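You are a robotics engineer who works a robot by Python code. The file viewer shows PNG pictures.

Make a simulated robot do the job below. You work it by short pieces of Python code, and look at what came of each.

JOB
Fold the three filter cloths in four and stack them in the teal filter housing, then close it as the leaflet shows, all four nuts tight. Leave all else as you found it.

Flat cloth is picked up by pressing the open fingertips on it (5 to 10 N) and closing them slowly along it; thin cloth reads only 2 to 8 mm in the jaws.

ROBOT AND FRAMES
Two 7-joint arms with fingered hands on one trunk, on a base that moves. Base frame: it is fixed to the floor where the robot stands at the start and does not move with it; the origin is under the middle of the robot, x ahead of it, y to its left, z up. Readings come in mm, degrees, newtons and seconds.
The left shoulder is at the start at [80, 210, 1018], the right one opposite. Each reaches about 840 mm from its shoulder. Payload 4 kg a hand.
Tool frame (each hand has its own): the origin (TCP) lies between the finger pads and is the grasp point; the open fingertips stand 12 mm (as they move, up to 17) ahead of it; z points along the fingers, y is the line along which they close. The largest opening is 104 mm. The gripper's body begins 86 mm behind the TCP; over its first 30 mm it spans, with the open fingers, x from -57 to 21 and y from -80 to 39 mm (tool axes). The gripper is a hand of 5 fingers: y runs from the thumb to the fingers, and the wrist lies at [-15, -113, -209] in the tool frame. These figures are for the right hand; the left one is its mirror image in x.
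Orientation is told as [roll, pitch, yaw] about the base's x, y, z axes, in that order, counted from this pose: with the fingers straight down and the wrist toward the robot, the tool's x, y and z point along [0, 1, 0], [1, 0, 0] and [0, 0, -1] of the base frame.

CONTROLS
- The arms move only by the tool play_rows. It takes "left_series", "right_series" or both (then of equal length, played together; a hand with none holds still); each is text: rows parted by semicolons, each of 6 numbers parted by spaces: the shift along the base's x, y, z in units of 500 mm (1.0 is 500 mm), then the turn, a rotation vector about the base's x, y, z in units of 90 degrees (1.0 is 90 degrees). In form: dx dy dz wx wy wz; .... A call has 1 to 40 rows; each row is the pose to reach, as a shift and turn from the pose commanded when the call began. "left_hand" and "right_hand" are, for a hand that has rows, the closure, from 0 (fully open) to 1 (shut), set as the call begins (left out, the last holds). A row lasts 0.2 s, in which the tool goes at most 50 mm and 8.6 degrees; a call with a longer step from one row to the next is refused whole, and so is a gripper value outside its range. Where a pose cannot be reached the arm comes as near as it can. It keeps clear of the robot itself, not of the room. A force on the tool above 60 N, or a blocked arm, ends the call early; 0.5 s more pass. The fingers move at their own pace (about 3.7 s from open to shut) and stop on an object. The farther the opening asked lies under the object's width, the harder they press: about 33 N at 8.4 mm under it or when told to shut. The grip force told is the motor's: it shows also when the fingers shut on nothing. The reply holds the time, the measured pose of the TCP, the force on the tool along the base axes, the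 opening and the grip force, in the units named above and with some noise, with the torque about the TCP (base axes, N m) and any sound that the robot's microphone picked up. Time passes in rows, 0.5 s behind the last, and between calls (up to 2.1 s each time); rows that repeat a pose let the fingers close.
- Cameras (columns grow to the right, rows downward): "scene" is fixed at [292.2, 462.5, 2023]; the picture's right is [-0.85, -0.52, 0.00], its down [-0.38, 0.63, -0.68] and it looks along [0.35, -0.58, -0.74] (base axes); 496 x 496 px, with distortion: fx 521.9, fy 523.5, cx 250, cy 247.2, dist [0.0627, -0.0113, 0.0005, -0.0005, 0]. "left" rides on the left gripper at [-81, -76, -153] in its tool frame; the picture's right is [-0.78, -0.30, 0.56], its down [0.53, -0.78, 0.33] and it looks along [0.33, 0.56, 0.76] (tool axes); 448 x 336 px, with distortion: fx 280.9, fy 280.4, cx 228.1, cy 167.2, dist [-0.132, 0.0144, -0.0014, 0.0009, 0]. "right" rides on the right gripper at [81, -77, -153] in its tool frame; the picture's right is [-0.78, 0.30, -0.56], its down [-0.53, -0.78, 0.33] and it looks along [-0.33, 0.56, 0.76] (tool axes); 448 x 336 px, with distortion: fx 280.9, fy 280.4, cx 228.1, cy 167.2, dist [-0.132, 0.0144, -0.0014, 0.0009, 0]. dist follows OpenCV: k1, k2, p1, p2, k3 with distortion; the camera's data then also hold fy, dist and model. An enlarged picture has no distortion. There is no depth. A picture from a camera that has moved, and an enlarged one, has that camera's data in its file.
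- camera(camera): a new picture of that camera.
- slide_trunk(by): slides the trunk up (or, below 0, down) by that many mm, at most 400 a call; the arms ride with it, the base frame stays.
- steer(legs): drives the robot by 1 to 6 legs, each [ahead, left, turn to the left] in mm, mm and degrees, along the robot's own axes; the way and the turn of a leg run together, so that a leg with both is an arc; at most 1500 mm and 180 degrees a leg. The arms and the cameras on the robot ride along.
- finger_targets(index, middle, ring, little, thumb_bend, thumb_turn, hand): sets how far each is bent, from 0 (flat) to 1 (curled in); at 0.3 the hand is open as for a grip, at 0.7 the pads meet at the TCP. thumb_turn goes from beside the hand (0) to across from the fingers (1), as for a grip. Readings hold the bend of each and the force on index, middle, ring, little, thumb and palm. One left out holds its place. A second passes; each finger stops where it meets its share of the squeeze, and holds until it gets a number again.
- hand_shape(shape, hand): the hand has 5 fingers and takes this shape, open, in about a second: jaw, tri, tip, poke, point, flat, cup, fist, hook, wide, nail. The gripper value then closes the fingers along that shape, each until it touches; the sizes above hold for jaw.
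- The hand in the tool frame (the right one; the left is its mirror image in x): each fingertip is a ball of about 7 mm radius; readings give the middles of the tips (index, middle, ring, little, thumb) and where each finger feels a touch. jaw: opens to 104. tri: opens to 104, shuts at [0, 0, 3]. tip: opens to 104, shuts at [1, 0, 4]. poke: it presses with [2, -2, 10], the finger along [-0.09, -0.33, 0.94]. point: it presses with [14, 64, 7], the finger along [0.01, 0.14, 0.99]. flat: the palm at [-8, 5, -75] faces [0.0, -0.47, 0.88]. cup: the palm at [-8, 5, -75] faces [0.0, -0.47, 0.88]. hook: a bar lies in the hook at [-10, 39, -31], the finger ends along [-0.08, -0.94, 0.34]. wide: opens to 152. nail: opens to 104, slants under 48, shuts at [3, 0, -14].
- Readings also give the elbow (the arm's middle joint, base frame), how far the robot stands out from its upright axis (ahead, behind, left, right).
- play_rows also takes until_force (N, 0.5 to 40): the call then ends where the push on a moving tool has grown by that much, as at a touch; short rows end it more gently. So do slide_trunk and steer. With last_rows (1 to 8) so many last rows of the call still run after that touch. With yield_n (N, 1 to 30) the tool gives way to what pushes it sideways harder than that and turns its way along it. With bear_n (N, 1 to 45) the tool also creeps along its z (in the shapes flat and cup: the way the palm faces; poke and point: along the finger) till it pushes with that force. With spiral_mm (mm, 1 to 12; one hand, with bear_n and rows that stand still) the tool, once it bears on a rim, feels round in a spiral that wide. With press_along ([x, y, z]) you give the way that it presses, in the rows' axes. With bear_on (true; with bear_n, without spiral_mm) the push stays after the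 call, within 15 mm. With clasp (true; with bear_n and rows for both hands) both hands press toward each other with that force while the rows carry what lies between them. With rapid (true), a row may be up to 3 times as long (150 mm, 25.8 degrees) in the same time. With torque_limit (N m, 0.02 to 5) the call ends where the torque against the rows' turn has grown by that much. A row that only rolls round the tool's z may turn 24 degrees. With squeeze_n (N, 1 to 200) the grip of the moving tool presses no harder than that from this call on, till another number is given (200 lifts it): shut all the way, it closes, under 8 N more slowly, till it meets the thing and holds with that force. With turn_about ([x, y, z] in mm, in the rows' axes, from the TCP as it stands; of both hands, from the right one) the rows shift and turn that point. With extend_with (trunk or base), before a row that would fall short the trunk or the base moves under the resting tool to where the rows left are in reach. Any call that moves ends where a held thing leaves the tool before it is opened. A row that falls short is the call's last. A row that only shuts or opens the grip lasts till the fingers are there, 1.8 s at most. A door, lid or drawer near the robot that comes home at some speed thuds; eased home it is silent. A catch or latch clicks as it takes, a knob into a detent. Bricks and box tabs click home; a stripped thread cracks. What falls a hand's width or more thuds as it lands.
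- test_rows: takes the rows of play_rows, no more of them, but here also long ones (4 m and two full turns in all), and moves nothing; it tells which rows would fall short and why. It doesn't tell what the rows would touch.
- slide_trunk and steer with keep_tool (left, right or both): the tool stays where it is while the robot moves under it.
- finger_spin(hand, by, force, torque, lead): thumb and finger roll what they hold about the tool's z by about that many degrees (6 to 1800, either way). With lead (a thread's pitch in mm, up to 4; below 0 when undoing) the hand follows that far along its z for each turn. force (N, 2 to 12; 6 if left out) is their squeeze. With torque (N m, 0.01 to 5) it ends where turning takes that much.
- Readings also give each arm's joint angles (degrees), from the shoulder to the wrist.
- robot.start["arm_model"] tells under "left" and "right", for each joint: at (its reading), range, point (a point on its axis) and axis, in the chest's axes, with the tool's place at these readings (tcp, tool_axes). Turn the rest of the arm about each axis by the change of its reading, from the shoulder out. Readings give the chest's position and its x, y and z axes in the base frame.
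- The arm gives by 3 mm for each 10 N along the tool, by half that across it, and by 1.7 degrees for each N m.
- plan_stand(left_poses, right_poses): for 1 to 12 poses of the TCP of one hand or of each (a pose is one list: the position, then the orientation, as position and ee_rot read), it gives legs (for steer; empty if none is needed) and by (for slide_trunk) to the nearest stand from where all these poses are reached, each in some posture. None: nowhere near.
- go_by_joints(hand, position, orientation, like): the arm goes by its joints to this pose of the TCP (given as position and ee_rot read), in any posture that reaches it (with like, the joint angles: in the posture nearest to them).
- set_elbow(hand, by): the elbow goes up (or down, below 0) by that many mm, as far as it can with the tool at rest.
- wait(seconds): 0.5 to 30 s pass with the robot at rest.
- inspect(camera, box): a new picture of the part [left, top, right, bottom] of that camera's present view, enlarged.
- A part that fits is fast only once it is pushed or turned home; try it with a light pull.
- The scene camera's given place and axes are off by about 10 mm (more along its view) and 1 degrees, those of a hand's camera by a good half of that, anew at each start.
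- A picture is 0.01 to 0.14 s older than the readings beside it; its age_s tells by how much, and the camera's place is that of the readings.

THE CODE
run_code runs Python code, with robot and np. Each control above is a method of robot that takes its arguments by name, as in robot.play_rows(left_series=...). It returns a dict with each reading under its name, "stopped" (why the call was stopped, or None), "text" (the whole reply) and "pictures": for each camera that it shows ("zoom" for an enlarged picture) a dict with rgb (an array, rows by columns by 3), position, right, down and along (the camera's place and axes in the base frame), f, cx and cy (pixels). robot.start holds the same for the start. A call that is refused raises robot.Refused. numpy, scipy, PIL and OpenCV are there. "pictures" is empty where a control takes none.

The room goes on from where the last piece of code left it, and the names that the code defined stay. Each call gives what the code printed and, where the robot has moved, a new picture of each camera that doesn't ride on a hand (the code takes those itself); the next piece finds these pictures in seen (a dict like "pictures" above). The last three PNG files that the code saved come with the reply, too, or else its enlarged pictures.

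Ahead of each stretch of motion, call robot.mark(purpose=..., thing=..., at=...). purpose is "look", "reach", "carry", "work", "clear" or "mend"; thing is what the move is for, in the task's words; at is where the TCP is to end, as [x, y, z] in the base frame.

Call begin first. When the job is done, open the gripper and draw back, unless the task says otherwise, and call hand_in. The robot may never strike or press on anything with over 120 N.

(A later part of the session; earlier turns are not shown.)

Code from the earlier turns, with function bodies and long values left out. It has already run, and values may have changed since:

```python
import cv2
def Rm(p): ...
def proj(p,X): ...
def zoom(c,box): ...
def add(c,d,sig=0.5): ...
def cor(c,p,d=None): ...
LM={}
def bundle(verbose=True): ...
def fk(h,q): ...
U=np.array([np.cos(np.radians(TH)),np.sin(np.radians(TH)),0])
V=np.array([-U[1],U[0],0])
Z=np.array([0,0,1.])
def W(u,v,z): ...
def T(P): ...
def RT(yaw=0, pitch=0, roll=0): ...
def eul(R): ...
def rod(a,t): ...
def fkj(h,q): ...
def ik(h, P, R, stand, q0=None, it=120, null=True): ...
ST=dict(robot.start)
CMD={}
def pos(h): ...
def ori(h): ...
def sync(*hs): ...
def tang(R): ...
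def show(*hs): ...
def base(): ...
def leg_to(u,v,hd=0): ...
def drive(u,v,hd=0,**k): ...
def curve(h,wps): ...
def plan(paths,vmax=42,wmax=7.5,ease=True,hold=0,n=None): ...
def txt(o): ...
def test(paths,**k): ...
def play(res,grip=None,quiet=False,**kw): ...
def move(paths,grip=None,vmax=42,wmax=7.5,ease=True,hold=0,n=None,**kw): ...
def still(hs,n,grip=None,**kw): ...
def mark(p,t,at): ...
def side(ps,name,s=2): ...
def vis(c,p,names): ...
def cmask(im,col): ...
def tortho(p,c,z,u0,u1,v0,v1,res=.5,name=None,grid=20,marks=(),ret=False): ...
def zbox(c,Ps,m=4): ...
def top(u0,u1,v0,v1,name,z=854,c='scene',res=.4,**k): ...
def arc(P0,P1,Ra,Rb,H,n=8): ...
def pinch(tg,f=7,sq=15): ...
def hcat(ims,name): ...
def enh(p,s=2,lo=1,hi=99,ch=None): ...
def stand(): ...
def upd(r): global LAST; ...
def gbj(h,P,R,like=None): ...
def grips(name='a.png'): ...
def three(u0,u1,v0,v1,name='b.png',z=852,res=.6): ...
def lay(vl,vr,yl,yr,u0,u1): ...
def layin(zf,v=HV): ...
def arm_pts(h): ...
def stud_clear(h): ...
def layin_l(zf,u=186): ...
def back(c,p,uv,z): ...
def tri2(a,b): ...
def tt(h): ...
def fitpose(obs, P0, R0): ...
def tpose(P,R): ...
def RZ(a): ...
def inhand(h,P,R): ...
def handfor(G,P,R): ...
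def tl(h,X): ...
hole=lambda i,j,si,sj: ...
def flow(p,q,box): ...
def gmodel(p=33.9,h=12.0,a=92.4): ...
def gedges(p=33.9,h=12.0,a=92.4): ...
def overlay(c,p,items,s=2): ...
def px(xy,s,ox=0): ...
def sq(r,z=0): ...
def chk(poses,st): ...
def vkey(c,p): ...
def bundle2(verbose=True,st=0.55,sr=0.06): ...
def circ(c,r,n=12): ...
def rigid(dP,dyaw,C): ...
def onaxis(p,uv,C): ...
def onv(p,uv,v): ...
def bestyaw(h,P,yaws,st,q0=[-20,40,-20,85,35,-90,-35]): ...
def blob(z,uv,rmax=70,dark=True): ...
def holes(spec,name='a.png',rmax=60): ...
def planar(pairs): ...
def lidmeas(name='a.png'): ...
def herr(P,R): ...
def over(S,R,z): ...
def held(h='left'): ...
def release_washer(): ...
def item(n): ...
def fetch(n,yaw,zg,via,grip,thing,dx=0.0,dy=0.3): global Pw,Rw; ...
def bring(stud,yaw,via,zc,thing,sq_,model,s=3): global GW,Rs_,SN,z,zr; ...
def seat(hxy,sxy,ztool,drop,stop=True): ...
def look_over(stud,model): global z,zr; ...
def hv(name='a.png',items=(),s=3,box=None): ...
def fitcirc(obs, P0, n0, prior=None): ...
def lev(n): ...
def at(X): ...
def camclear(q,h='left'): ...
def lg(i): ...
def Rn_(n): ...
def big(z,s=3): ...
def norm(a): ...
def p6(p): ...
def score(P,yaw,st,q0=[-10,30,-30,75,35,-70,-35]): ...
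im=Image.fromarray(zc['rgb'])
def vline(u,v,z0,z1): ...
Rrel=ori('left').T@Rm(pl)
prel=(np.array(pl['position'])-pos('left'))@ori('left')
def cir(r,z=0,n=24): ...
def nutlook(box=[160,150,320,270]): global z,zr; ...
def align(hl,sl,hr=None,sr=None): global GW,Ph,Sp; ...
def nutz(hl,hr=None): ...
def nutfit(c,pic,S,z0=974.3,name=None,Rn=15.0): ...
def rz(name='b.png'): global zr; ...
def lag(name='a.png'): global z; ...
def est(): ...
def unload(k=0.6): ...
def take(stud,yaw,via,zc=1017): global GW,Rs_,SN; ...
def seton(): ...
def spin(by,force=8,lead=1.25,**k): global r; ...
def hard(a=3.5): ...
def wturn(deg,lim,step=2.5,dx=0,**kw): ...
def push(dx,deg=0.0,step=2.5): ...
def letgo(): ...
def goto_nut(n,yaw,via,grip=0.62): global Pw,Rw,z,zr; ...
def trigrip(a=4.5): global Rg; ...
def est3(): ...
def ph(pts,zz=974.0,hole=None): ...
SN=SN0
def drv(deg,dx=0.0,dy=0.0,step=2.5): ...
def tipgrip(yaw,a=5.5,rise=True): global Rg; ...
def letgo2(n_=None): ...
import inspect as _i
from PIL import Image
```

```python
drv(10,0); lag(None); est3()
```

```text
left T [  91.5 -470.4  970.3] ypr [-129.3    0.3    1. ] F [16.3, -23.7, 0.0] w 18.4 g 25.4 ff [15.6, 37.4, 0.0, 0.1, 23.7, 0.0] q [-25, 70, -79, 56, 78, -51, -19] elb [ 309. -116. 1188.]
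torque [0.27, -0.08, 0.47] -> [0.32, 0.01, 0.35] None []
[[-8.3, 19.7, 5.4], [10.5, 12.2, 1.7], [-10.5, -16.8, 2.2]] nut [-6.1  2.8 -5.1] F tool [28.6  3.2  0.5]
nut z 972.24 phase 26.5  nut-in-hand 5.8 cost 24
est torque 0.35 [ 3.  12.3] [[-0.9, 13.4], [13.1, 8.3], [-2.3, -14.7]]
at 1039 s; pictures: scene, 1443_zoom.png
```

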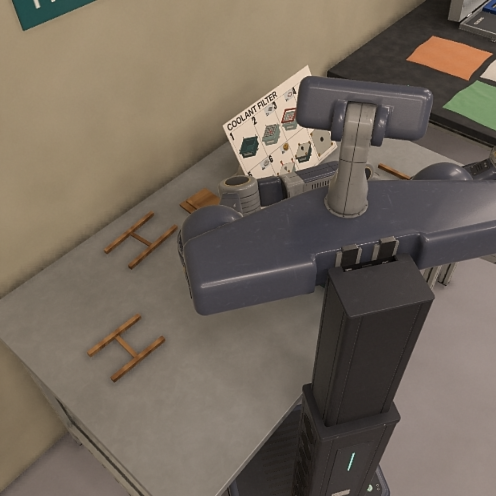

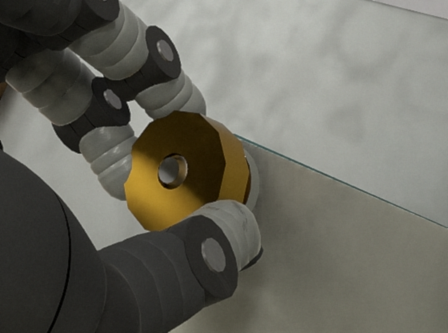

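```python
drv(10,1.5); lag(None); est3()
```

```text
left T [  92.3 -471.8  970. ] ypr [-139.2    0.4    1. ] F [14.4, -25.4, -1.0] w 17.8 g 26.3 ff [16.3, 40.4, 0.0, 0.0, 25.4, 0.0] q [-27, 70, -77, 50, 87, -55, -37] elb [ 302. -121. 1189.]
torque [0.32, 0.01, 0.35] -> [0.11, 0.12, 0.64] None []
[[-7.9, 20.6, 3.8], [10.7, 10.1, 2.2], [-12.7, -13.5, 0.7]] nut [-7.1  3.6 -5.4] F tool [29.2  0.7  1.5]
nut z 972.06 phase 22.1  nut-in-hand 11.3 cost 31
est torque 0.30 [4.  7.9] [[-1.1, 13.6], [14.1, 5.5], [-2.6, -13.7]]
at 1040 s; pictures: scene, 1446_zoom.png
```

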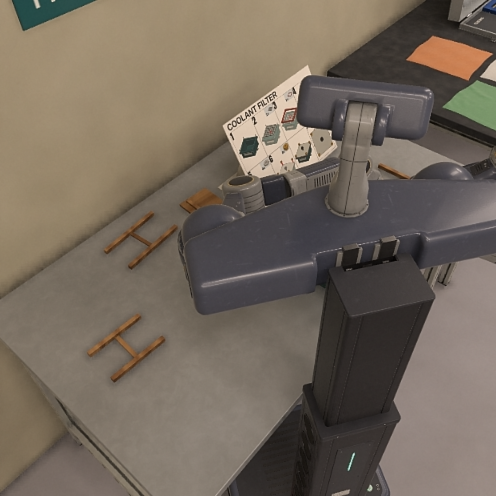

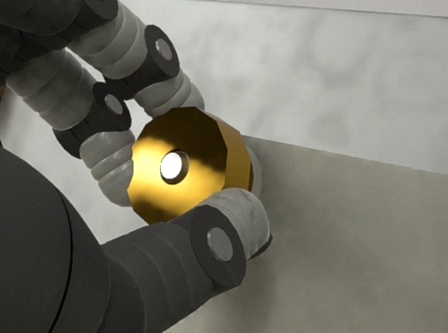

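```python
letgo()
tipgrip(-85)
drv(8,-5); lag(None); est()
```

```text
left T [  93.9 -473.9  970.1] ypr [-1.406e+02  3.000e-01  1.000e-01] F [3.4, -5.6, -0.1] w 19.8 g 7.9 ff [6.5, 6.0, 0.0, 0.0, 5.2, 0.0] q [-28, 70, -75, 46, 89, -57, -42] elb [ 294. -125. 1189.]
left T [  92.5 -472.3  998.5] ypr [-141.2    0.2    0. ] F [-0.5, -2.2, -1.7] w 52.0 g 0.1 ff [0.0, 0.0, 0.1, 0.0, 0.1, 0.0] q [-28, 73, -73, 47, 89, -60, -40] elb [ 298. -128. 1200.]
nut z 971.77 phase 23.6  nut-in-hand 14.8 cost 46
open 40.8 nut [-5.9  1.2 -4.5]
left T [  93.3 -467.4  970.6] ypr [-84.7  -0.3   0.5] F [6.4, -1.7, -1.1] w 19.1 g 23.9 ff [21.4, 0.0, 0.0, 0.0, 21.7, 0.1] q [-28, 73, -88, 66, 44, -60, 54] elb [ 298. -130. 1206.]
[[-1.5, 17.6, 4.3], [1.6, -15.4, 1.6]] [[-1.8, 14.6, 4.5], None, None, None, [-1.4, -10.6, 1.9]] nut [-8.4  0.4 -4.8]
nut z 973.92 phase 27.3  nut-in-hand 22.0 cost 13
left T [  94.  -467.7  970.7] ypr [-92.   -0.2   0.5] F [12.6, -1.5, 0.3] w 18.3 g 24.5 ff [24.5, 0.0, 0.1, 0.0, 22.3, 0.0] q [-27, 73, -88, 65, 48, -56, 44] elb [ 304. -126. 1204.]
torque [0.25, 0.05, -0.03] -> [0.29, 0.14, 0.28] None []
[[0.0, 18.0, 3.9], [8.3, -2.6, -59.3], [-0.7, -16.1, 3.2]] nut [-9.   1.2 -4.7] F tool [12.6 -1.1 -0.2]
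nut z 973.71 phase 28.0  nut-in-hand 30.0 cost 13
est torque 0.10 [ -9.  -22.9] [-3.7 24. ]
at 1053 s; pictures: scene, 1450_zoom.png, 1454_zoom.png, 1456_zoom.png
```

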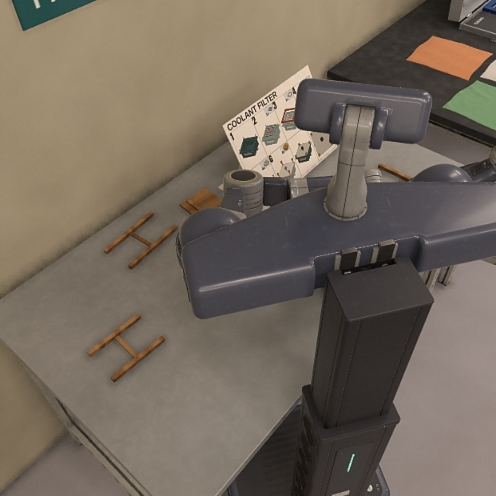

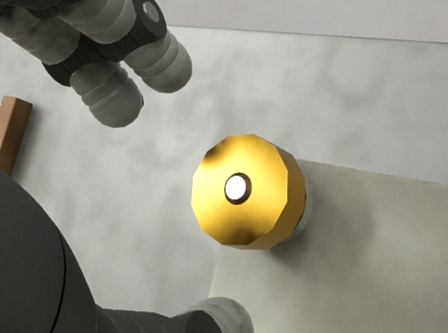

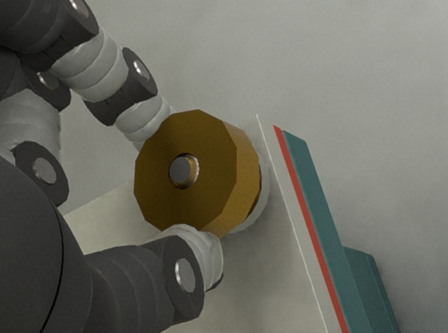

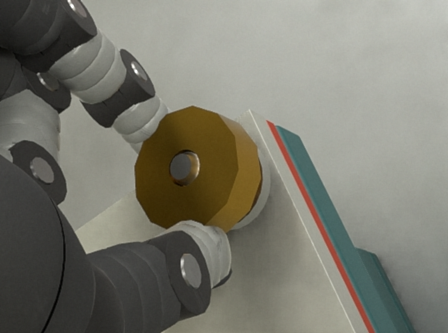

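```python
drv(12,-4); lag(None); est()
still(['left'],1,squeeze_n=200); lag(None); est()
```

```text
left T [  95.7 -469.   970.8] ypr [-103.7   -0.4    0.9] F [19.0, -4.6, -0.5] w 18.3 g 24.5 ff [30.9, 0.1, 0.1, 0.0, 23.2, 0.0] q [-25, 73, -88, 64, 58, -51, 26] elb [ 312. -121. 1207.]
torque [0.29, 0.14, 0.28] -> [0.23, -0.06, 0.44] None []
[[-0.0, 18.0, 3.9], [8.3, -2.6, -59.3], [-5.1, -15.8, 2.7]] nut [-10.5   2.1  -4.7] F tool [19.2 -3.4  0.8]
nut z 973.20 phase 26.2  nut-in-hand 9.9 cost 12
est torque 0.31 [-22.  -23.1] [ 2.7 26.4]
left T [  96.2 -468.9  970.6] ypr [-103.7   -0.4    1. ] F [19.9, -4.0, -0.7] w 18.1 g 32.8 ff [35.5, 0.1, 0.0, 0.0, 30.2, 0.0] q [-25, 73, -88, 64, 58, -51, 26] elb [ 312. -121. 1207.]
nut z 973.15 phase 26.7  nut-in-hand 10.4 cost 14
est torque 0.20 [-21.5 -28.3] [ 1.7 32.6]
at 1055 s; pictures: scene, 1459_zoom.png, 1461_zoom.png
```

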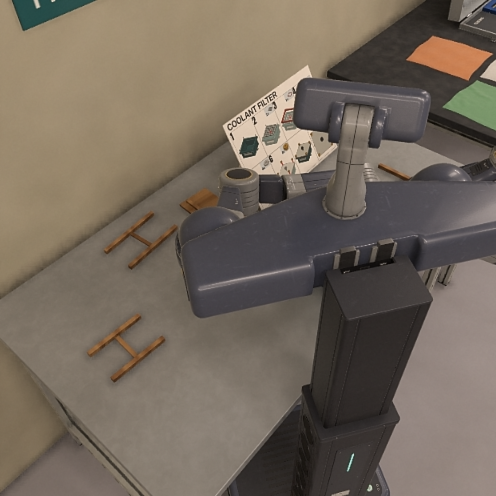

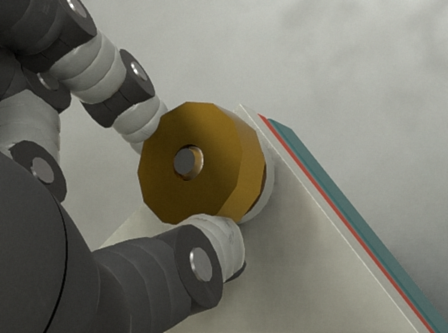

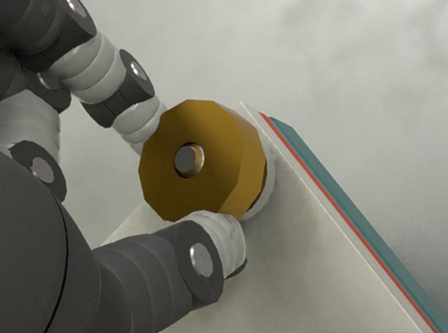

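```python
drv(8,-4); lag(None); est()
```

```text
left T [  97.5 -469.6  970.5] ypr [-1.112e+02 -1.000e-01  1.300e+00] F [24.1, -9.8, -0.1] w 18.0 g 33.0 ff [42.8, 0.0, 0.0, 0.0, 30.3, 0.0] q [-24, 73, -87, 62, 63, -49, 14] elb [ 315. -119. 1204.]
torque [0.23, -0.09, 0.42] -> [0.23, 0.05, 0.6] None []
[[0.0, 18.0, 3.9], [8.3, -2.6, -59.3], [-8.4, -15.1, 1.3]] nut [-12.    3.6  -5.1] F tool [25.7 -4.   0.7]
nut z 972.79 phase 26.0  nut-in-hand 17.2 cost 15
est torque 0.30 [-31.7 -29.1] [ 6.  33.1]
at 1056 s; pictures: scene, 1464_zoom.png
```

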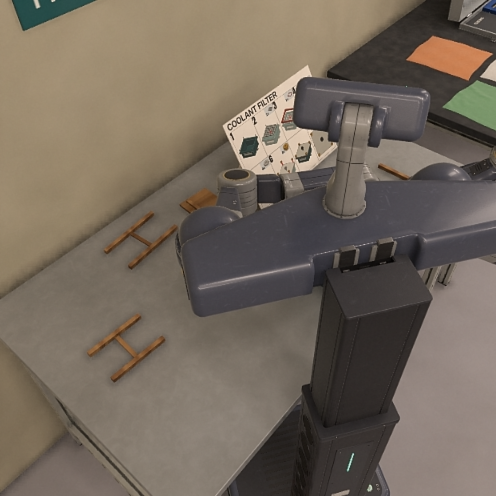

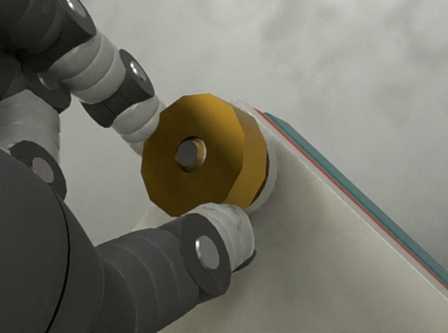

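```python
drv(9,-7); lag(None); est()
```

```text
>> stopped in row 4 (left hand): the held thing left the tool; the commanded pose is now the measured one ['stopped in row 4 (left hand): the held thing left the tool; the commanded pose is now the measured one']
left T [  66.2 -459.4  977.9] ypr [-122.3    0.5    0.2] F [-2.7, 1.2, 8.2] w 0.0 g 0.0 ff [0.1, 0.0, 0.0, 0.0, 22.8, 0.0] q [-25, 72, -84, 61, 73, -49, -3] elb [ 310. -119. 1199.]
torque [0.23, 0.05, 0.6] -> [0.35, 0.3, -0.09] stopped in row 4 (left hand): the held thing left the tool; the commanded pose is now the measured one []
[[-3.1, -3.0, 0.8], [8.6, -4.6, -47.8], [5.5, 5.9, -2.9]] nut [20.7 -2.2  2.6] F tool [-2.8  1.  -8.2]
nut z 865.75 phase 7.0  nut-in-hand 9.3 cost 85
Traceback (most recent call last):
  File "code280", line 1, in <module>
    drv(9,-7); lag(None); est()
                          ~~~^^
  File "code226", line 3, in est
    a=np.array(t[0][:2])-S; b=np.array(t[4][:2])-S; na=a/np.linalg.norm(a); nb=b/np.linalg.norm(b)
               ~~~~^^^^
TypeError: 'NoneType' object is not subscriptable
at 1058 s; pictures: scene, 1467_zoom.png
```

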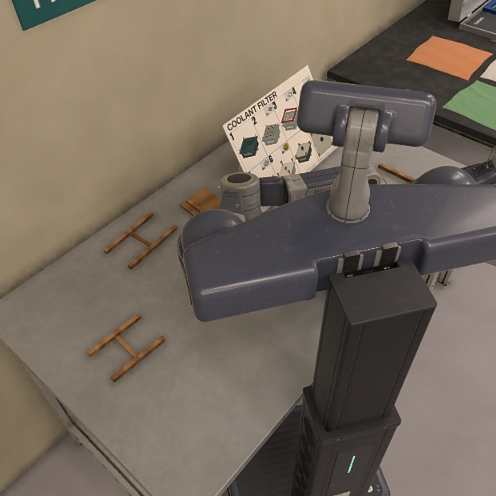

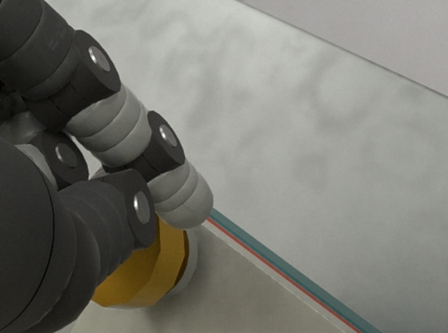

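```python
sync('left'); P0,R0=CMD['left']
Rg=RT(-85,0,0); Pg=LM[SN]-Rg@np.array([-5.5,0.8,0]); Pg[2]=995
mark('mend','nut',Pg)
move({'left':[(P0+Z*13,R0),(Pg,Rg)]},grip=0.6,vmax=9,wmax=8,hold=1,squeeze_n=7)
lag()
```

```text
left T [  93.7 -467.4  989.6] ypr [-84.6  -0.7  -0.3] F [-0.6, -1.5, 0.3] w 41.7 g 0.1 ff [0.0, 0.0, 0.0, 0.0, 0.0, 0.0] q [-28, 75, -88, 67, 47, -61, 52] elb [ 302. -130. 1215.]
nut z 974.39 phase 27.0  nut-in-hand 21.6 cost 7
at 1060 s; pictures: scene, a.png
```

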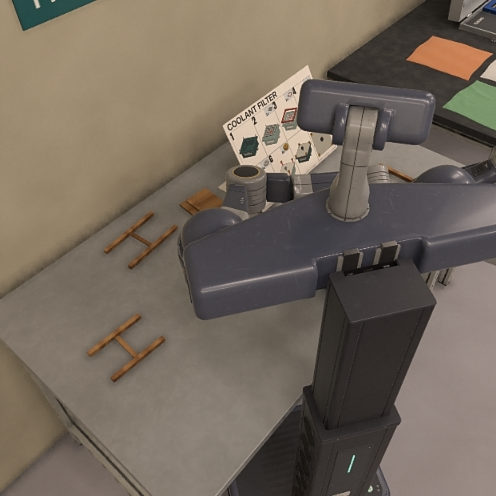

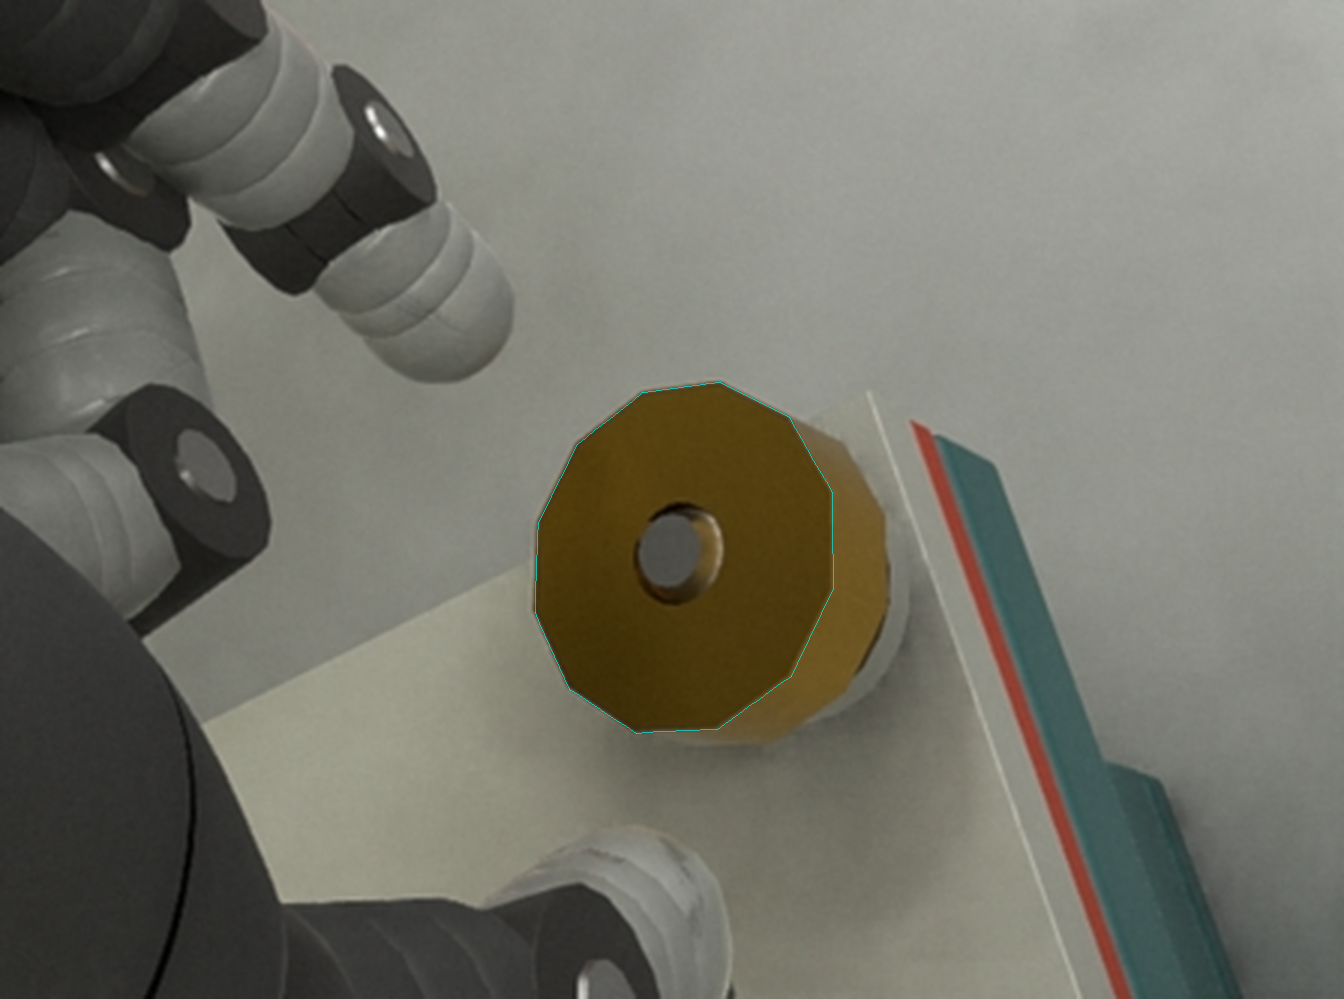

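```python
import glob,os
fs=sorted(glob.glob('/workdir/runs/start0/*_zoom.png'),key=lambda f:int(os.path.basename(f).split('_')[0]))[-22:]
print([os.path.basename(f) for f in fs])
im=Image.open(fs[-1]); print(im.info.keys(), im.size); print(im.info)
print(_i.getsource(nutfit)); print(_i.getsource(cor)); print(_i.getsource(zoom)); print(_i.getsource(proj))
```

```text
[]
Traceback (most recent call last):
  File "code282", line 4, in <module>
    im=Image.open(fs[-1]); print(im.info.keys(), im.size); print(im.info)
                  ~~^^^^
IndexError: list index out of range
at 1060 s; pictures: none, as the robot has not moved
```

View /workdir/runs/start0/1454_zoom.png

```text
The path /workdir/runs/start0/1454_zoom.png does not exist. Please provide a valid path.
```

```python
fs=sorted(glob.glob('pics/*'),key=os.path.getmtime)[-50:]
print([os.path.basename(f) for f in fs])
im=Image.open([f for f in fs if 'zoom' in f][-1]); print(im.size, im.info)
```

```text
['523_zoom.json', '970_zoom.png', '1279_zoom.json', '724_zoom.png', '490_scene.json', '562_zoom.json', '1294_zoom.png', '068_zoom.json', '277_left.json', '980_zoom.png', '855_zoom.json', '404_zoom.json', '373_scene.json', '757_zoom.json', '268_left.png', '000_right.json', '203_left.png', '797_zoom.png', '382_right.json', '824_zoom.json', '398_right.json', '1336_zoom.png', '125_zoom.json', '584_scene.json', '918_right.png', '833_zoom.png', '274_left.png', '931_left.png', '1146_zoom.json', '298_scene.json', '086_zoom.png', '1050_scene.png', '608_right.json', '955_zoom.json', '951_scene.json', '1409_zoom.json', '149_zoom.png', '131_zoom.json', '212_right.png', '1074_scene.json', '346_zoom.json', '640_zoom.png', '031_zoom.png', '935_zoom.json', '636_scene.png', '1060_left.json', '933_scene.png', '344_right.json',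 '1396_zoom.png', '123_zoom.png']
(448, 333) {}
at 1060 s; pictures: none, as the robot has not moved
```

```python
import json
fs=sorted(glob.glob('pics/*_zoom.png'),key=lambda f:int(os.path.basename(f).split('_')[0]))[-20:]
print([os.path.basename(f) for f in fs])
print(open(fs[-1].replace('.png','.json')).read()[:600])
def loadp(n):
    d=json.load(open(f'pics/{n}_zoom.json')); d=dict(d.get('camera',d)) if isinstance(d.get('camera',None),dict) else d
    d['rgb']=np.array(Image.open(f'pics/{n}_zoom.png').convert('RGB')); return d
```

```text
['1415_zoom.png', '1417_zoom.png', '1419_zoom.png', '1421_zoom.png', '1424_zoom.png', '1430_zoom.png', '1432_zoom.png', '1435_zoom.png', '1437_zoom.png', '1440_zoom.png', '1443_zoom.png', '1446_zoom.png', '1450_zoom.png', '1454_zoom.png', '1456_zoom.png', '1459_zoom.png', '1461_zoom.png', '1464_zoom.png', '1467_zoom.png', '1470_zoom.png']
{"position": [444.1, -481.0, 1143.3], "right": [-0.7527, 0.3619, -0.55], "down": [0.5922, 0.7373, -0.3254], "along": [0.2877, -0.5706, -0.7692], "f": 753.3, "cx": 190.5, "cy": 46.8, "age_s": 0.04}
at 1060 s; pictures: none, as the robot has not moved
```

```python
from scipy.ndimage import gaussian_filter as gf
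outs=[]; tops=[]
for n in (1424,1430,1454,1456,1470):
    p=loadp(n); 
    for k in ('position','right','down','along'): p[k]=np.array(p[k])
    f=nutfit('left',p,LM['s_nr']); q=cor('left',p); S=LM['s_nr'].copy(); o=np.array(q['position'])-S; az=np.arctan2(o[1],o[0])
    S=S+np.array([-np.sin(az),np.cos(az),0])*f[2]; S[2]=f[0]; print(n,f)
    g=np.linspace(-18,18,360); X,Y=np.meshgrid(g,-g); P=S+X[...,None]*(-V)+Y[...,None]*U
    uv=proj(q,P.reshape(-1,3)).reshape(360,360,2).astype(np.float32)
    t=cv2.remap(p['rgb'],uv[...,0],uv[...,1],cv2.INTER_CUBIC).astype(float)[...,0]
    h=t-gf(t,14); tops.append(np.clip(128+gf(h,1.5)*22,0,255))
    an=np.radians(np.linspace(60,260,900)); zz=np.linspace(1,-12,130); A,ZZ=np.meshgrid(an,zz)
    P=S+14.8*(np.cos(A)[...,None]*U+np.sin(A)[...,None]*V)+ZZ[...,None]*Z
    uv=proj(q,P.reshape(-1,3)).reshape(130,900,2).astype(np.float32)
    t=cv2.remap(p['rgb'],uv[...,0],uv[...,1],cv2.INTER_CUBIC).astype(float)[...,0]
    outs.append(np.clip(128+gf(t-gf(t,14),1.5)*12,0,255))
Image.fromarray(np.vstack([np.hstack(tops[:3]),np.hstack(tops[3:]+[tops[0]*0])]).astype(np.uint8)).save('a.png')
Image.fromarray(np.vstack(outs).astype(np.uint8)).save('b.png')
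```

```text
1424 (np.float64(974.37), np.float64(10.6), np.float64(-0.43), np.float64(6.1))
1430 (np.float64(974.23), np.float64(10.5), np.float64(-0.25), np.float64(12.8))
1454 (np.float64(973.92), np.float64(27.3), np.float64(-0.48), np.float64(13.4))
1456 (np.float64(973.71), np.float64(28.0), np.float64(-0.37), np.float64(13.1))
1470 (np.float64(974.39), np.float64(27.0), np.float64(-0.49), np.float64(6.6))
at 1060 s; pictures: a.png, b.png
```

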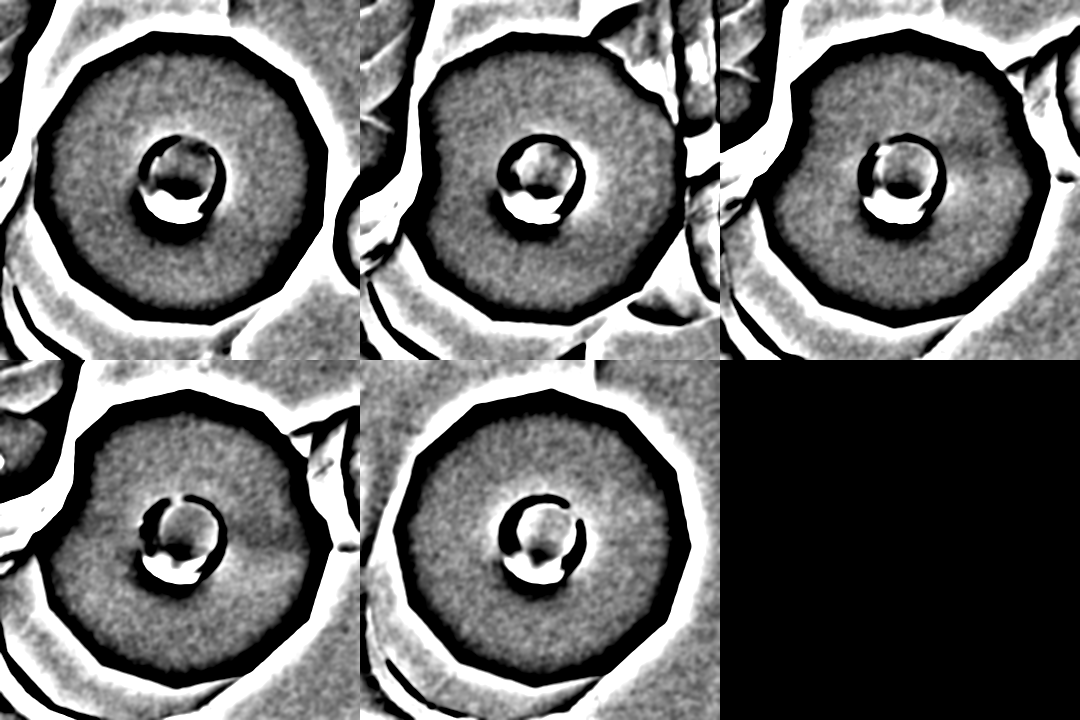

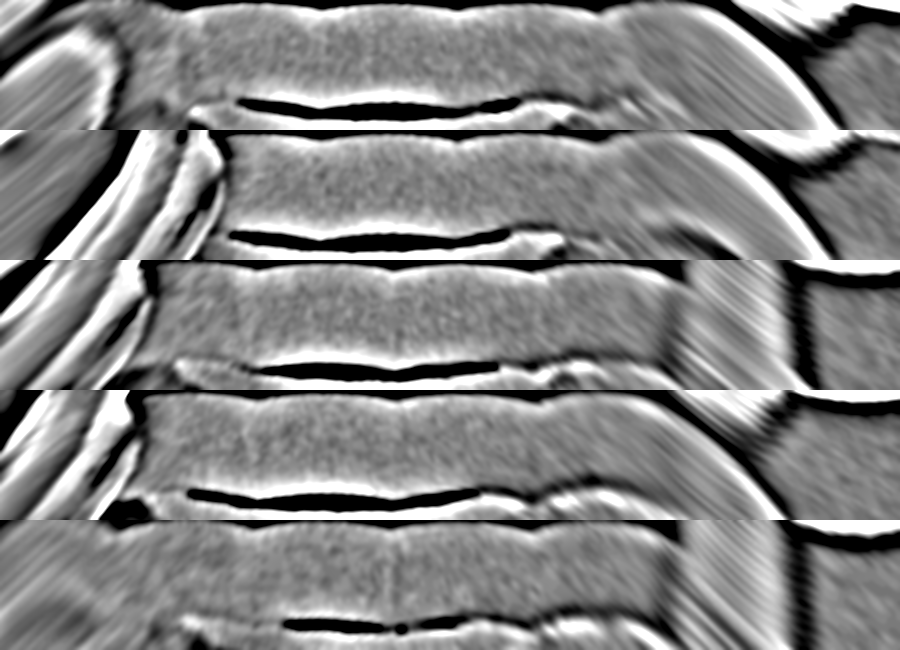

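```python
fs=sorted(glob.glob('pics/*_zoom.png'),key=lambda f:int(os.path.basename(f).split('_')[0]))
RES=[]
for f in fs:
    n=int(os.path.basename(f).split('_')[0])
    if n<1080: continue
    p=loadp(n)
    for k in ('position','right','down','along'): p[k]=np.array(p[k])
    if abs(p['f']-753.3)>3 or abs(p['cx']-190.5)>3: continue
    Rt=Rm(p)@Rrel.T; Pt=np.array(p['position'])-Rt@prel
    s=min(['s_nl','s_fl','s_fr','s_nr'],key=lambda s:np.linalg.norm(LM[s]-Pt))
    if np.linalg.norm((LM[s]-Pt)[:2])>25 or Pt[2]>1005: continue
    try: ft=nutfit('left',p,LM[s],z0=974.3 if Pt[2]<976.5 or Pt[2]>985 else 978)
    except Exception as e: continue
    RES.append((n,s,tang(Rt)[0],Pt[2])+tuple(ft))
    print(n,s,'yaw %.0f tcpz %.1f'%(tang(Rt)[0],Pt[2]),'nut',((LM[s]-Pt)@Rt)[:2].round(1),'z %.2f ph %.1f dx %.2f cost %.0f'%ft)
```

```text
1136 s_nl yaw -88 tcpz 989.6 nut [-1.5  1. ] z 990.88 ph 4.7 dx -0.08 cost 26
1141 s_nl yaw -88 tcpz 984.4 nut [-1.8  0.6] z 986.15 ph 28.2 dx -0.25 cost 13
1146 s_nl yaw -88 tcpz 977.1 nut [-1.4  0.4] z 979.30 ph 0.0 dx 0.44 cost 10
1151 s_nl yaw -88 tcpz 972.0 nut [-1.2  0.7] z 974.88 ph 22.2 dx 0.61 cost 2
1156 s_nl yaw 57 tcpz 971.1 nut [ -8.  -10.8] z 974.71 ph 28.5 dx 2.57 cost 8
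1167 s_nl yaw -88 tcpz 993.9 nut [ 0.4 -0.1] z 974.22 ph 29.2 dx 0.53 cost 2
1179 s_nl yaw -108 tcpz 971.5 nut [-0.   1.2] z 973.80 ph 20.9 dx 0.81 cost 16
1182 s_nl yaw -123 tcpz 971.4 nut [0.7 0.9] z 973.56 ph 6.8 dx 1.12 cost 18
1184 s_nl yaw -123 tcpz 971.4 nut [0.7 0.9] z 973.58 ph 6.2 dx 1.12 cost 14
1186 s_nl yaw -145 tcpz 967.5 nut [18.   9.2] z 972.55 ph 25.6 dx 9.96 cost 65
1193 s_nl yaw -72 tcpz 995.6 nut [ 0.7 -5.4] z 974.43 ph 6.7 dx 0.33 cost 3
1199 s_nl yaw -72 tcpz 972.2 nut [-4.   0.8] z 974.56 ph 6.0 dx 0.53 cost 17
1201 s_nl yaw -87 tcpz 971.7 nut [-7.1  1. ] z 974.14 ph 7.0 dx 0.64 cost 18
1204 s_nl yaw -96 tcpz 971.6 nut [-7.7  1.1] z 973.91 ph 6.1 dx 0.86 cost 18
1207 s_nl yaw -106 tcpz 971.4 nut [-9.4  2. ] z 973.78 ph 5.3 dx 0.91 cost 21
1210 s_nl yaw -110 tcpz 971.3 nut [-9.  2.] z 973.56 ph 5.6 dx 0.91 cost 19
1233 s_fr yaw -75 tcpz 976.5 nut [ 0.2 -0.3] z 978.99 ph 9.7 dx -0.33 cost 12
1237 s_fr yaw -75 tcpz 976.5 nut [ 0.2 -0.3] z 978.96 ph 11.0 dx -0.39 cost 12
1239 s_fr yaw -75 tcpz 971.2 nut [ 0.1 -0.6] z 974.37 ph 14.1 dx -0.30 cost 4
1242 s_fr yaw -75 tcpz 971.6 nut [ 0.4 -0.2] z 973.94 ph 19.0 dx -0.19 cost 6
1246 s_fr yaw -75 tcpz 971.8 nut [-3.1  0.9] z 973.94 ph 19.7 dx -0.49 cost 21
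1248 s_fr yaw -94 tcpz 971.4 nut [-9.6  1.6] z 973.03 ph 17.6 dx -0.06 cost 21
1251 s_fr yaw -96 tcpz 981.5 nut [ 2.8 -6.7] z 955.08 ph 14.4 dx 11.11 cost 70
1256 s_fr yaw -70 tcpz 970.5 nut [2.6 0.7] z 974.07 ph 4.9 dx -0.38 cost 5
1260 s_fr yaw -70 tcpz 969.9 nut [-0.5 -0.3] z 974.10 ph 4.6 dx -0.22 cost 5
1262 s_fr yaw -85 tcpz 969.6 nut [-1.7  0.4] z 973.40 ph 4.2 dx -0.27 cost 6
1265 s_fr yaw -87 tcpz 969.6 nut [0.8 0.4] z 973.36 ph 25.9 dx -0.28 cost 4
1268 s_fr yaw -99 tcpz 969.7 nut [1.7 0.5] z 973.00 ph 15.2 dx -0.10 cost 4
1271 s_fr yaw -116 tcpz 972.2 nut [22.3 -8.4] z 952.80 ph 11.0 dx -13.93 cost 64
1274 s_fr yaw -72 tcpz 992.7 nut [-8.6  1.1] z 973.87 ph 12.0 dx -0.46 cost 4
1277 s_fr yaw -72 tcpz 970.0 nut [-5.   0.7] z 973.66 ph 11.5 dx -0.31 cost 16
1279 s_fr yaw -76 tcpz 969.8 nut [-4.8  0.8] z 973.60 ph 12.1 dx -0.48 cost 16
1282 s_fr yaw -80 tcpz 969.9 nut [-3.8  1.3] z 973.39 ph 11.6 dx -0.42 cost 16
1284 s_fr yaw -83 tcpz 969.7 nut [-3.4  1.4] z 973.38 ph 11.2 dx -0.21 cost 18
1287 s_fr yaw -86 tcpz 969.8 nut [-3.   2.2] z 973.19 ph 12.0 dx -0.28 cost 19
1291 s_fr yaw -88 tcpz 998.7 nut [-2.5  2.4] z 973.01 ph 12.2 dx -0.46 cost 2
1309 s_fl yaw -52 tcpz 976.9 nut [-0.1 -1.6] z 979.37 ph 8.1 dx 0.49 cost 10
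1313 s_fl yaw -52 tcpz 976.9 nut [-0.1 -1.6] z 979.36 ph 8.1 dx 0.48 cost 11
1315 s_fl yaw -52 tcpz 971.7 nut [-0.3 -2.2] z 974.95 ph 12.2 dx 0.50 cost 6
1317 s_fl yaw -52 tcpz 971.1 nut [-0.  -1.9] z 974.31 ph 6.0 dx 0.52 cost 5
1325 s_fl yaw -52 tcpz 970.2 nut [-6.2  0.2] z 974.32 ph 5.8 dx 0.11 cost 17
1327 s_fl yaw -59 tcpz 970.1 nut [-6.5  0.1] z 974.08 ph 2.1 dx 0.80 cost 25
1330 s_fl yaw -68 tcpz 969.7 nut [-7.3  0.6] z 973.94 ph 28.6 dx 0.52 cost 26
1333 s_fl yaw -78 tcpz 969.5 nut [-7.1  1. ] z 973.60 ph 19.4 dx 0.70 cost 27
1336 s_fl yaw -88 tcpz 969.4 nut [-7.2  1.9] z 973.64 ph 11.5 dx 0.82 cost 30
1338 s_fl yaw -98 tcpz 969.2 nut [-7.5  3. ] z 973.31 ph 7.2 dx 0.88 cost 32
1341 s_fl yaw -105 tcpz 969.2 nut [-7.6  3.9] z 973.23 ph 26.7 dx 1.10 cost 41
1352 s_fl yaw -110 tcpz 968.7 nut [-7.5  3. ] z 973.23 ph 4.8 dx 1.17 cost 34
1357 s_fl yaw -110 tcpz 969.2 nut [-7.5  3.7] z 973.28 ph 2.2 dx 1.07 cost 30
1362 s_fl yaw -110 tcpz 967.5 nut [-7.3  5.2] z 308.62 ph 28.4 dx 666.49 cost 22
1368 s_fl yaw -112 tcpz 997.6 nut [-7.7  6.1] z 972.97 ph 0.7 dx 0.94 cost 3
1372 s_fl yaw -62 tcpz 969.7 nut [-8.5 -0.2] z 973.94 ph 2.0 dx 0.46 cost 6
1374 s_fl yaw -69 tcpz 969.6 nut [-8.7  0.7] z 973.67 ph 1.9 dx 0.58 cost 7
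1377 s_fl yaw -81 tcpz 969.7 nut [-9.3  1.9] z 973.48 ph 1.2 dx 0.80 cost 12
1380 s_fl yaw -88 tcpz 969.5 nut [-9.7  2.9] z 973.39 ph 29.9 dx 0.89 cost 15
1383 s_fl yaw -97 tcpz 969.3 nut [-9.6  4.5] z 973.33 ph 26.7 dx 1.03 cost 16
1386 s_fl yaw -104 tcpz 969.3 nut [-10.1   4.7] z 973.12 ph 27.4 dx 1.08 cost 17
1390 s_fl yaw -107 tcpz 998.1 nut [-5.7  3.9] z 972.90 ph 27.1 dx 0.89 cost 1
1415 s_nr yaw -85 tcpz 977.0 nut [-0.1 -2.1] z 979.08 ph 8.9 dx -0.44 cost 14
1419 s_nr yaw -85 tcpz 977.0 nut [-0.1 -2.1] z 979.09 ph 8.9 dx -0.43 cost 15
1421 s_nr yaw -85 tcpz 973.0 nut [ 0.4 -1.9] z 974.39 ph 13.0 dx -0.52 cost 3
1424 s_nr yaw -85 tcpz 975.4 nut [ 0.7 -2.1] z 974.37 ph 10.6 dx -0.43 cost 6
1430 s_nr yaw -85 tcpz 970.2 nut [-3.5 -0.1] z 974.23 ph 10.5 dx -0.25 cost 13
1432 s_nr yaw -92 tcpz 970.1 nut [-2.3 -0.2] z 973.97 ph 9.6 dx -0.27 cost 14
1435 s_nr yaw -102 tcpz 969.8 nut [-1.9  0.7] z 973.26 ph 6.7 dx -0.27 cost 12
1437 s_nr yaw -111 tcpz 969.8 nut [-2.9  0.9] z 973.24 ph 3.7 dx -0.21 cost 16
1440 s_nr yaw -119 tcpz 969.7 nut [-3.3  1.2] z 972.92 ph 0.5 dx -0.12 cost 18
1443 s_nr yaw -129 tcpz 969.7 nut [-3.9  2.5] z 972.24 ph 26.5 dx -0.07 cost 24
1446 s_nr yaw -139 tcpz 969.4 nut [-4.8  3. ] z 972.06 ph 22.1 dx 0.13 cost 31
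1450 s_nr yaw -141 tcpz 998.0 nut [-5.2  2.9] z 971.77 ph 23.6 dx 0.34 cost 46
1454 s_nr yaw -85 tcpz 970.1 nut [-7.8  0.6] z 973.92 ph 27.3 dx -0.48 cost 13
1456 s_nr yaw -92 tcpz 970.2 nut [-8.1  1.3] z 973.71 ph 28.0 dx -0.37 cost 13
1459 s_nr yaw -104 tcpz 970.3 nut [-9.2  2.2] z 973.20 ph 26.2 dx -0.33 cost 12
1461 s_nr yaw -104 tcpz 970.1 nut [-9.6  2.5] z 973.15 ph 26.7 dx -0.27 cost 14
1464 s_nr yaw -111 tcpz 969.9 nut [-10.4   3.6] z 972.79 ph 26.0 dx -0.18 cost 15
1467 s_nr yaw -122 tcpz 977.3 nut [22.6 -2.5] z 839.42 ph 2.1 dx -23.49 cost 52
1470 s_nr yaw -85 tcpz 989.1 nut [-8.2  0.7] z 974.39 ph 27.0 dx -0.49 cost 7
at 1060 s; pictures: none, as the robot has not moved
```

```python
def marg():
    tp=tt('left'); S=tl('left',LM[SN])[:2]; Fh=(np.array(ST['left_force'])@ori('left'))[:2]; ff=ST['left_finger forces']
    a=tp[0][:2]-S; b=tp[4][:2]-S; na=a/np.linalg.norm(a); nb=b/np.linalg.norm(b); ta=np.array([-na[1],na[0]]); tb=np.array([-nb[1],nb[0]])
    x=np.linalg.solve(np.column_stack([ta,tb]),-Fh+ff[0]*na+ff[4]*nb)
    sx=-1.1*tp[4][0]; fb=np.array([sx,(ff[4]+sx*nb[0])/-nb[1]]); fa=-Fh-fb
    print('a %.1f delta %.1f | by normals: T %.2f idx %.0f deg thumb %.0f deg | by spring: T %.2f idx %.0f deg thumb %.0f deg'%(-S[0],-tp[4][0],x.sum()*.0145,np.degrees(np.arctan2(x[0],ff[0])),np.degrees(np.arctan2(x[1],ff[4])),(fa@ta+fb@tb)*.0145,np.degrees(np.arctan2(fa@ta,-fa@na)),np.degrees(np.arctan2(fb@tb,-fb@nb))))
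sync('left')
def tipgrip2(yaw,a=5.5,via=[]):
    global Rg
    Rg=RT(yaw,0,0); Pg=LM[SN]-Rg@np.array([-a,0.8,0]); Pg[2]=970.8
    move({'left':via+[(Pg+Z*9,Rg),(Pg,Rg)]},grip=0.60,vmax=9,wmax=8,hold=1,quiet=True)
    sync('left'); print('open',ST['left_gripper_width'],'nut',tl('left',LM[SN]))
    if np.linalg.norm((pos('left')-Pg))>1.5: move({'left':[(Pg,Rg)]},n=1,ease=False,quiet=True)
    still(['left'],5,grip=1.0,squeeze_n=24); print(tt('left')[[0,4]].tolist(),ST.get('left_touch'),'nut',tl('left',LM[SN])); return lag(None)
mark('work','nut',LM[SN]+U*5-Z*4.5)
tipgrip2(-85); marg()
drv(8,-6); lag(None); marg()
```

```text
open 41.7 nut [-6.3  0.7 -4.4]
left T [  93.5 -467.7  970.4] ypr [-84.9  -0.1   0.3] F [3.9, -3.3, 0.0] w 19.6 g 24.3 ff [20.5, 0.0, 0.0, 0.0, 19.5, 0.0] q [-28, 73, -89, 66, 44, -59, 53] elb [ 298. -129. 1205.]
[[0.2, 16.7, 4.7], [-0.2, -16.4, 2.6]] [[-1.6, 14.6, 4.3], None, None, None, [-1.9, -12.4, 3.3]] nut [-8.5  0.2 -5. ]
nut z 974.03 phase 25.4  nut-in-hand 20.3 cost 14
a 8.5 delta 0.2 | by normals: T -0.07 idx -27 deg thumb 16 deg | by spring: T 0.03 idx -18 deg thumb 27 deg
left T [  93.8 -468.5  970.5] ypr [-92.3   0.3   0.7] F [10.8, -2.0, 1.0] w 19.3 g 23.7 ff [24.9, 0.1, 0.0, 0.1, 21.5, 0.0] q [-27, 73, -88, 66, 48, -55, 44] elb [ 304. -125. 1204.]
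torque [0.6, 0.17, 0.17] -> [0.39, -0.08, 0.27] None []
[[0.2, 16.7, 4.7], [8.0, -3.7, -59.1], [-2.1, -16.7, 2.7]] nut [-8.8  0.6 -4.9] F tool [11.  -0.3 -0.9]
nut z 973.57 phase 26.3  nut-in-hand 28.6 cost 14
a 8.8 delta 2.1 | by normals: T 0.09 idx -4 deg thumb 20 deg | by spring: T 0.16 idx 0 deg thumb 27 deg
at 1065 s; pictures: scene, 1474_zoom.png, 1476_zoom.png
```

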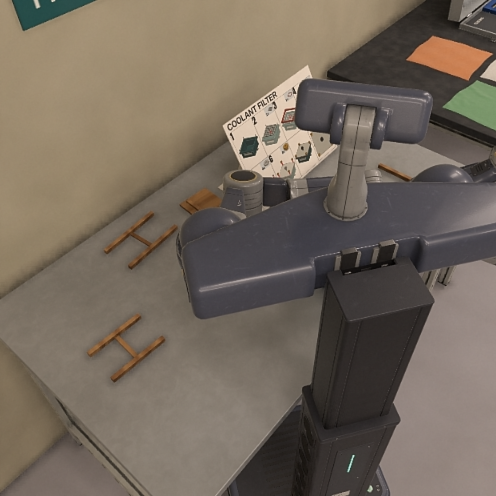

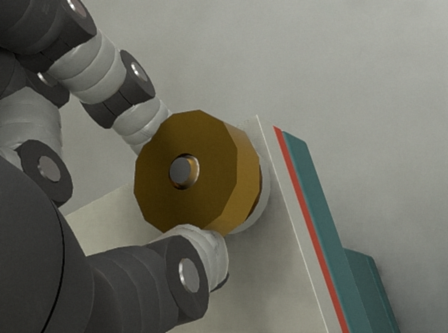

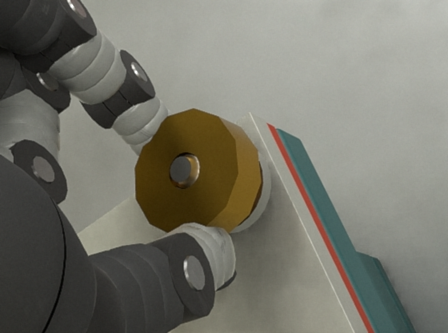

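```python
drv(5,-5); still(['left'],1,squeeze_n=200,quiet=True); lag(None); marg()
drv(2,-6); lag(None); marg()
```

```text
left T [  93.6 -468.8  970.6] ypr [-96.5  -0.    1. ] F [19.0, -3.7, 0.7] w 18.9 g 24.1 ff [29.8, 0.0, 0.1, 0.1, 22.3, 0.1] q [-26, 74, -89, 65, 52, -53, 38] elb [ 306. -125. 1209.]
torque [0.39, -0.08, 0.27] -> [0.23, 0.07, 0.31] None []
[[-0.3, 17.6, 3.6], [8.0, -3.7, -59.1], [-3.0, -17.2, 3.6]] nut [-8.6  0.8 -4.9] F tool [19.3 -1.8 -0.4]
nut z 973.34 phase 25.4  nut-in-hand 1.9 cost 14
a 9.1 delta 2.4 | by normals: T 0.22 idx 7 deg thumb 20 deg | by spring: T 0.28 idx 9 deg thumb 25 deg
left T [  94.  -468.3  970.5] ypr [-98.1   0.1   1.4] F [24.7, -5.2, 0.0] w 18.3 g 33.4 ff [38.9, 0.0, 0.0, 0.1, 29.6, 0.0] q [-26, 74, -89, 65, 52, -53, 36] elb [ 306. -124. 1209.]
torque [0.19, 0.14, 0.32] -> [0.24, -0.19, 0.58] None []
[[-0.3, 17.6, 3.6], [8.0, -3.7, -59.1], [-2.4, -16.8, 1.9]] nut [-8.8  1.6 -5. ] F tool [25.1 -2.6  0.6]
nut z 973.43 phase 26.0  nut-in-hand 4.1 cost 13
a 8.8 delta 2.4 | by normals: T 0.33 idx 15 deg thumb 23 deg | by spring: T 0.34 idx 15 deg thumb 24 deg
at 1067 s; pictures: scene, 1480_zoom.png, 1482_zoom.png
```

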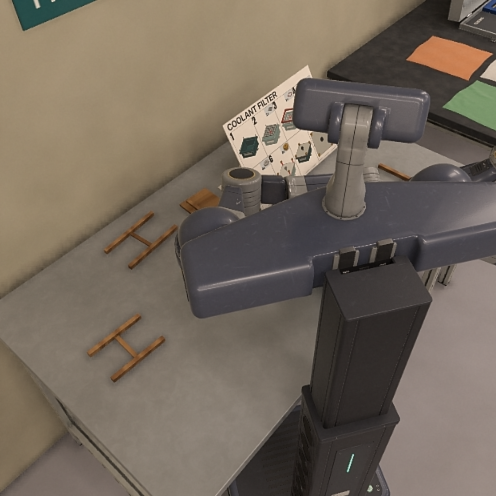

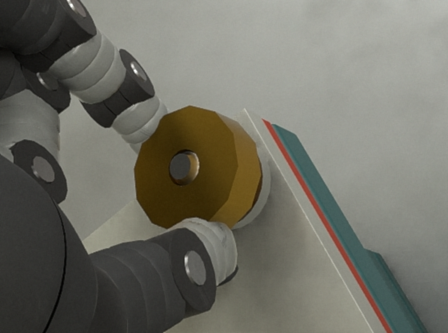

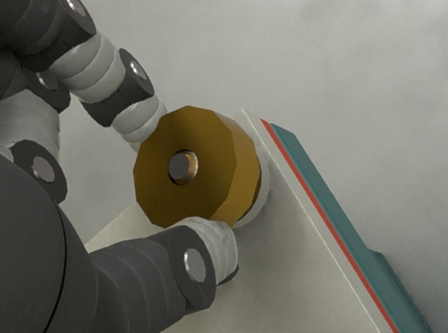

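```python
drv(3,-6); lag(None); marg()
```

```text
left T [  93.6 -468.3  970.4] ypr [-101.    -0.     1.7] F [32.7, -8.9, 0.7] w 18.8 g 33.2 ff [42.2, 0.0, 0.1, 0.0, 29.5, 0.0] q [-26, 74, -89, 65, 54, -52, 32] elb [ 307. -124. 1208.]
torque [0.24, -0.19, 0.58] -> [0.33, -0.02, 0.49] None []
[[-0.1, 19.0, 4.4], [8.0, -3.7, -59.1], [-2.4, -16.8, 1.9]] nut [-8.3  2.  -5.2] F tool [33.7 -3.3  0.3]
nut z 973.41 phase 22.4  nut-in-hand 3.4 cost 14
a 8.3 delta 2.4 | by normals: T 0.50 idx 27 deg thumb 24 deg | by spring: T 0.47 idx 26 deg thumb 22 deg
at 1068 s; pictures: scene, 1485_zoom.png
```

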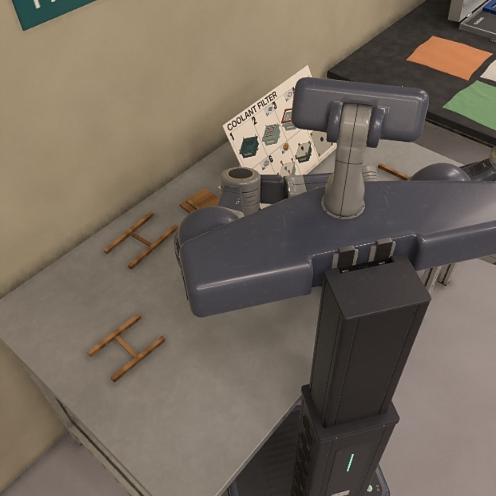

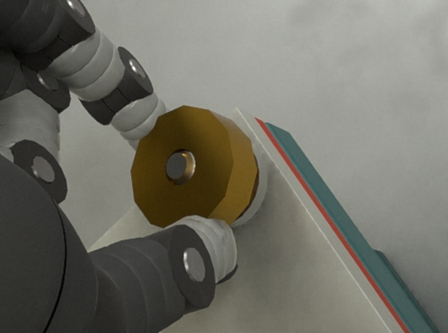

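```python
drv(5,0); lag(None); marg()
```

```text
left T [  93.7 -468.8  970.4] ypr [-1.055e+02 -1.000e-01  1.900e+00] F [32.4, -11.5, -0.5] w 18.8 g 33.2 ff [43.9, 0.0, 0.0, 0.0, 29.0, 0.0] q [-25, 73, -88, 64, 57, -50, 25] elb [ 310. -123. 1208.]
torque [0.33, -0.02, 0.49] -> [0.15, 0.1, 0.66] None []
[[-0.1, 19.0, 4.4], [8.0, -3.7, -59.1], [-3.6, -14.3, 1.4]] nut [-8.4  2.2 -5.2] F tool [34.2 -3.4  1.6]
nut z 973.12 phase 19.9  nut-in-hand 5.4 cost 12
a 8.4 delta 3.6 | by normals: T 0.57 idx 29 deg thumb 28 deg | by spring: T 0.50 idx 28 deg thumb 23 deg
at 1069 s; pictures: scene, 1488_zoom.png
```

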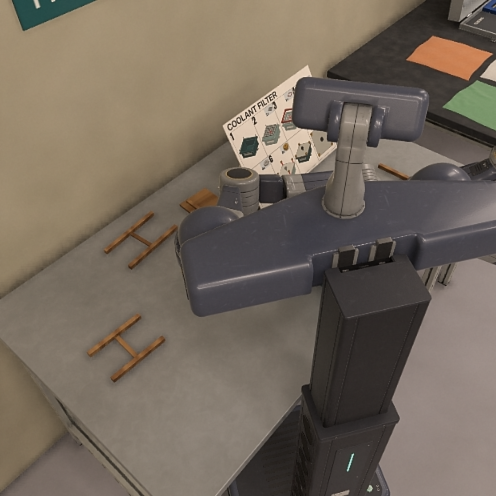

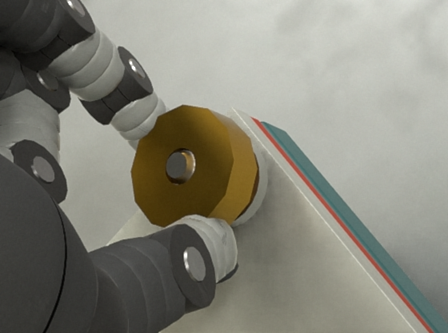

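```python
drv(5,0); lag(None); marg()
```

```text
left T [  93.4 -469.   970.3] ypr [-110.7   -0.     1.7] F [30.0, -15.0, 0.9] w 18.9 g 32.6 ff [41.3, 0.0, 0.0, 0.1, 28.2, 0.1] q [-24, 73, -88, 63, 62, -49, 16] elb [ 312. -119. 1205.]
torque [0.15, 0.1, 0.66] -> [0.41, 0.05, 0.63] None []
[[-0.1, 19.0, 4.4], [8.0, -3.7, -59.1], [-2.9, -15.1, 2.8]] nut [-7.9  2.6 -5.2] F tool [33.5 -2.3  0.1]
nut z 973.00 phase 12.9  nut-in-hand 3.6 cost 11
a 7.9 delta 2.9 | by normals: T 0.48 idx 28 deg thumb 23 deg | by spring: T 0.47 idx 27 deg thumb 22 deg
at 1069 s; pictures: scene, 1491_zoom.png
```

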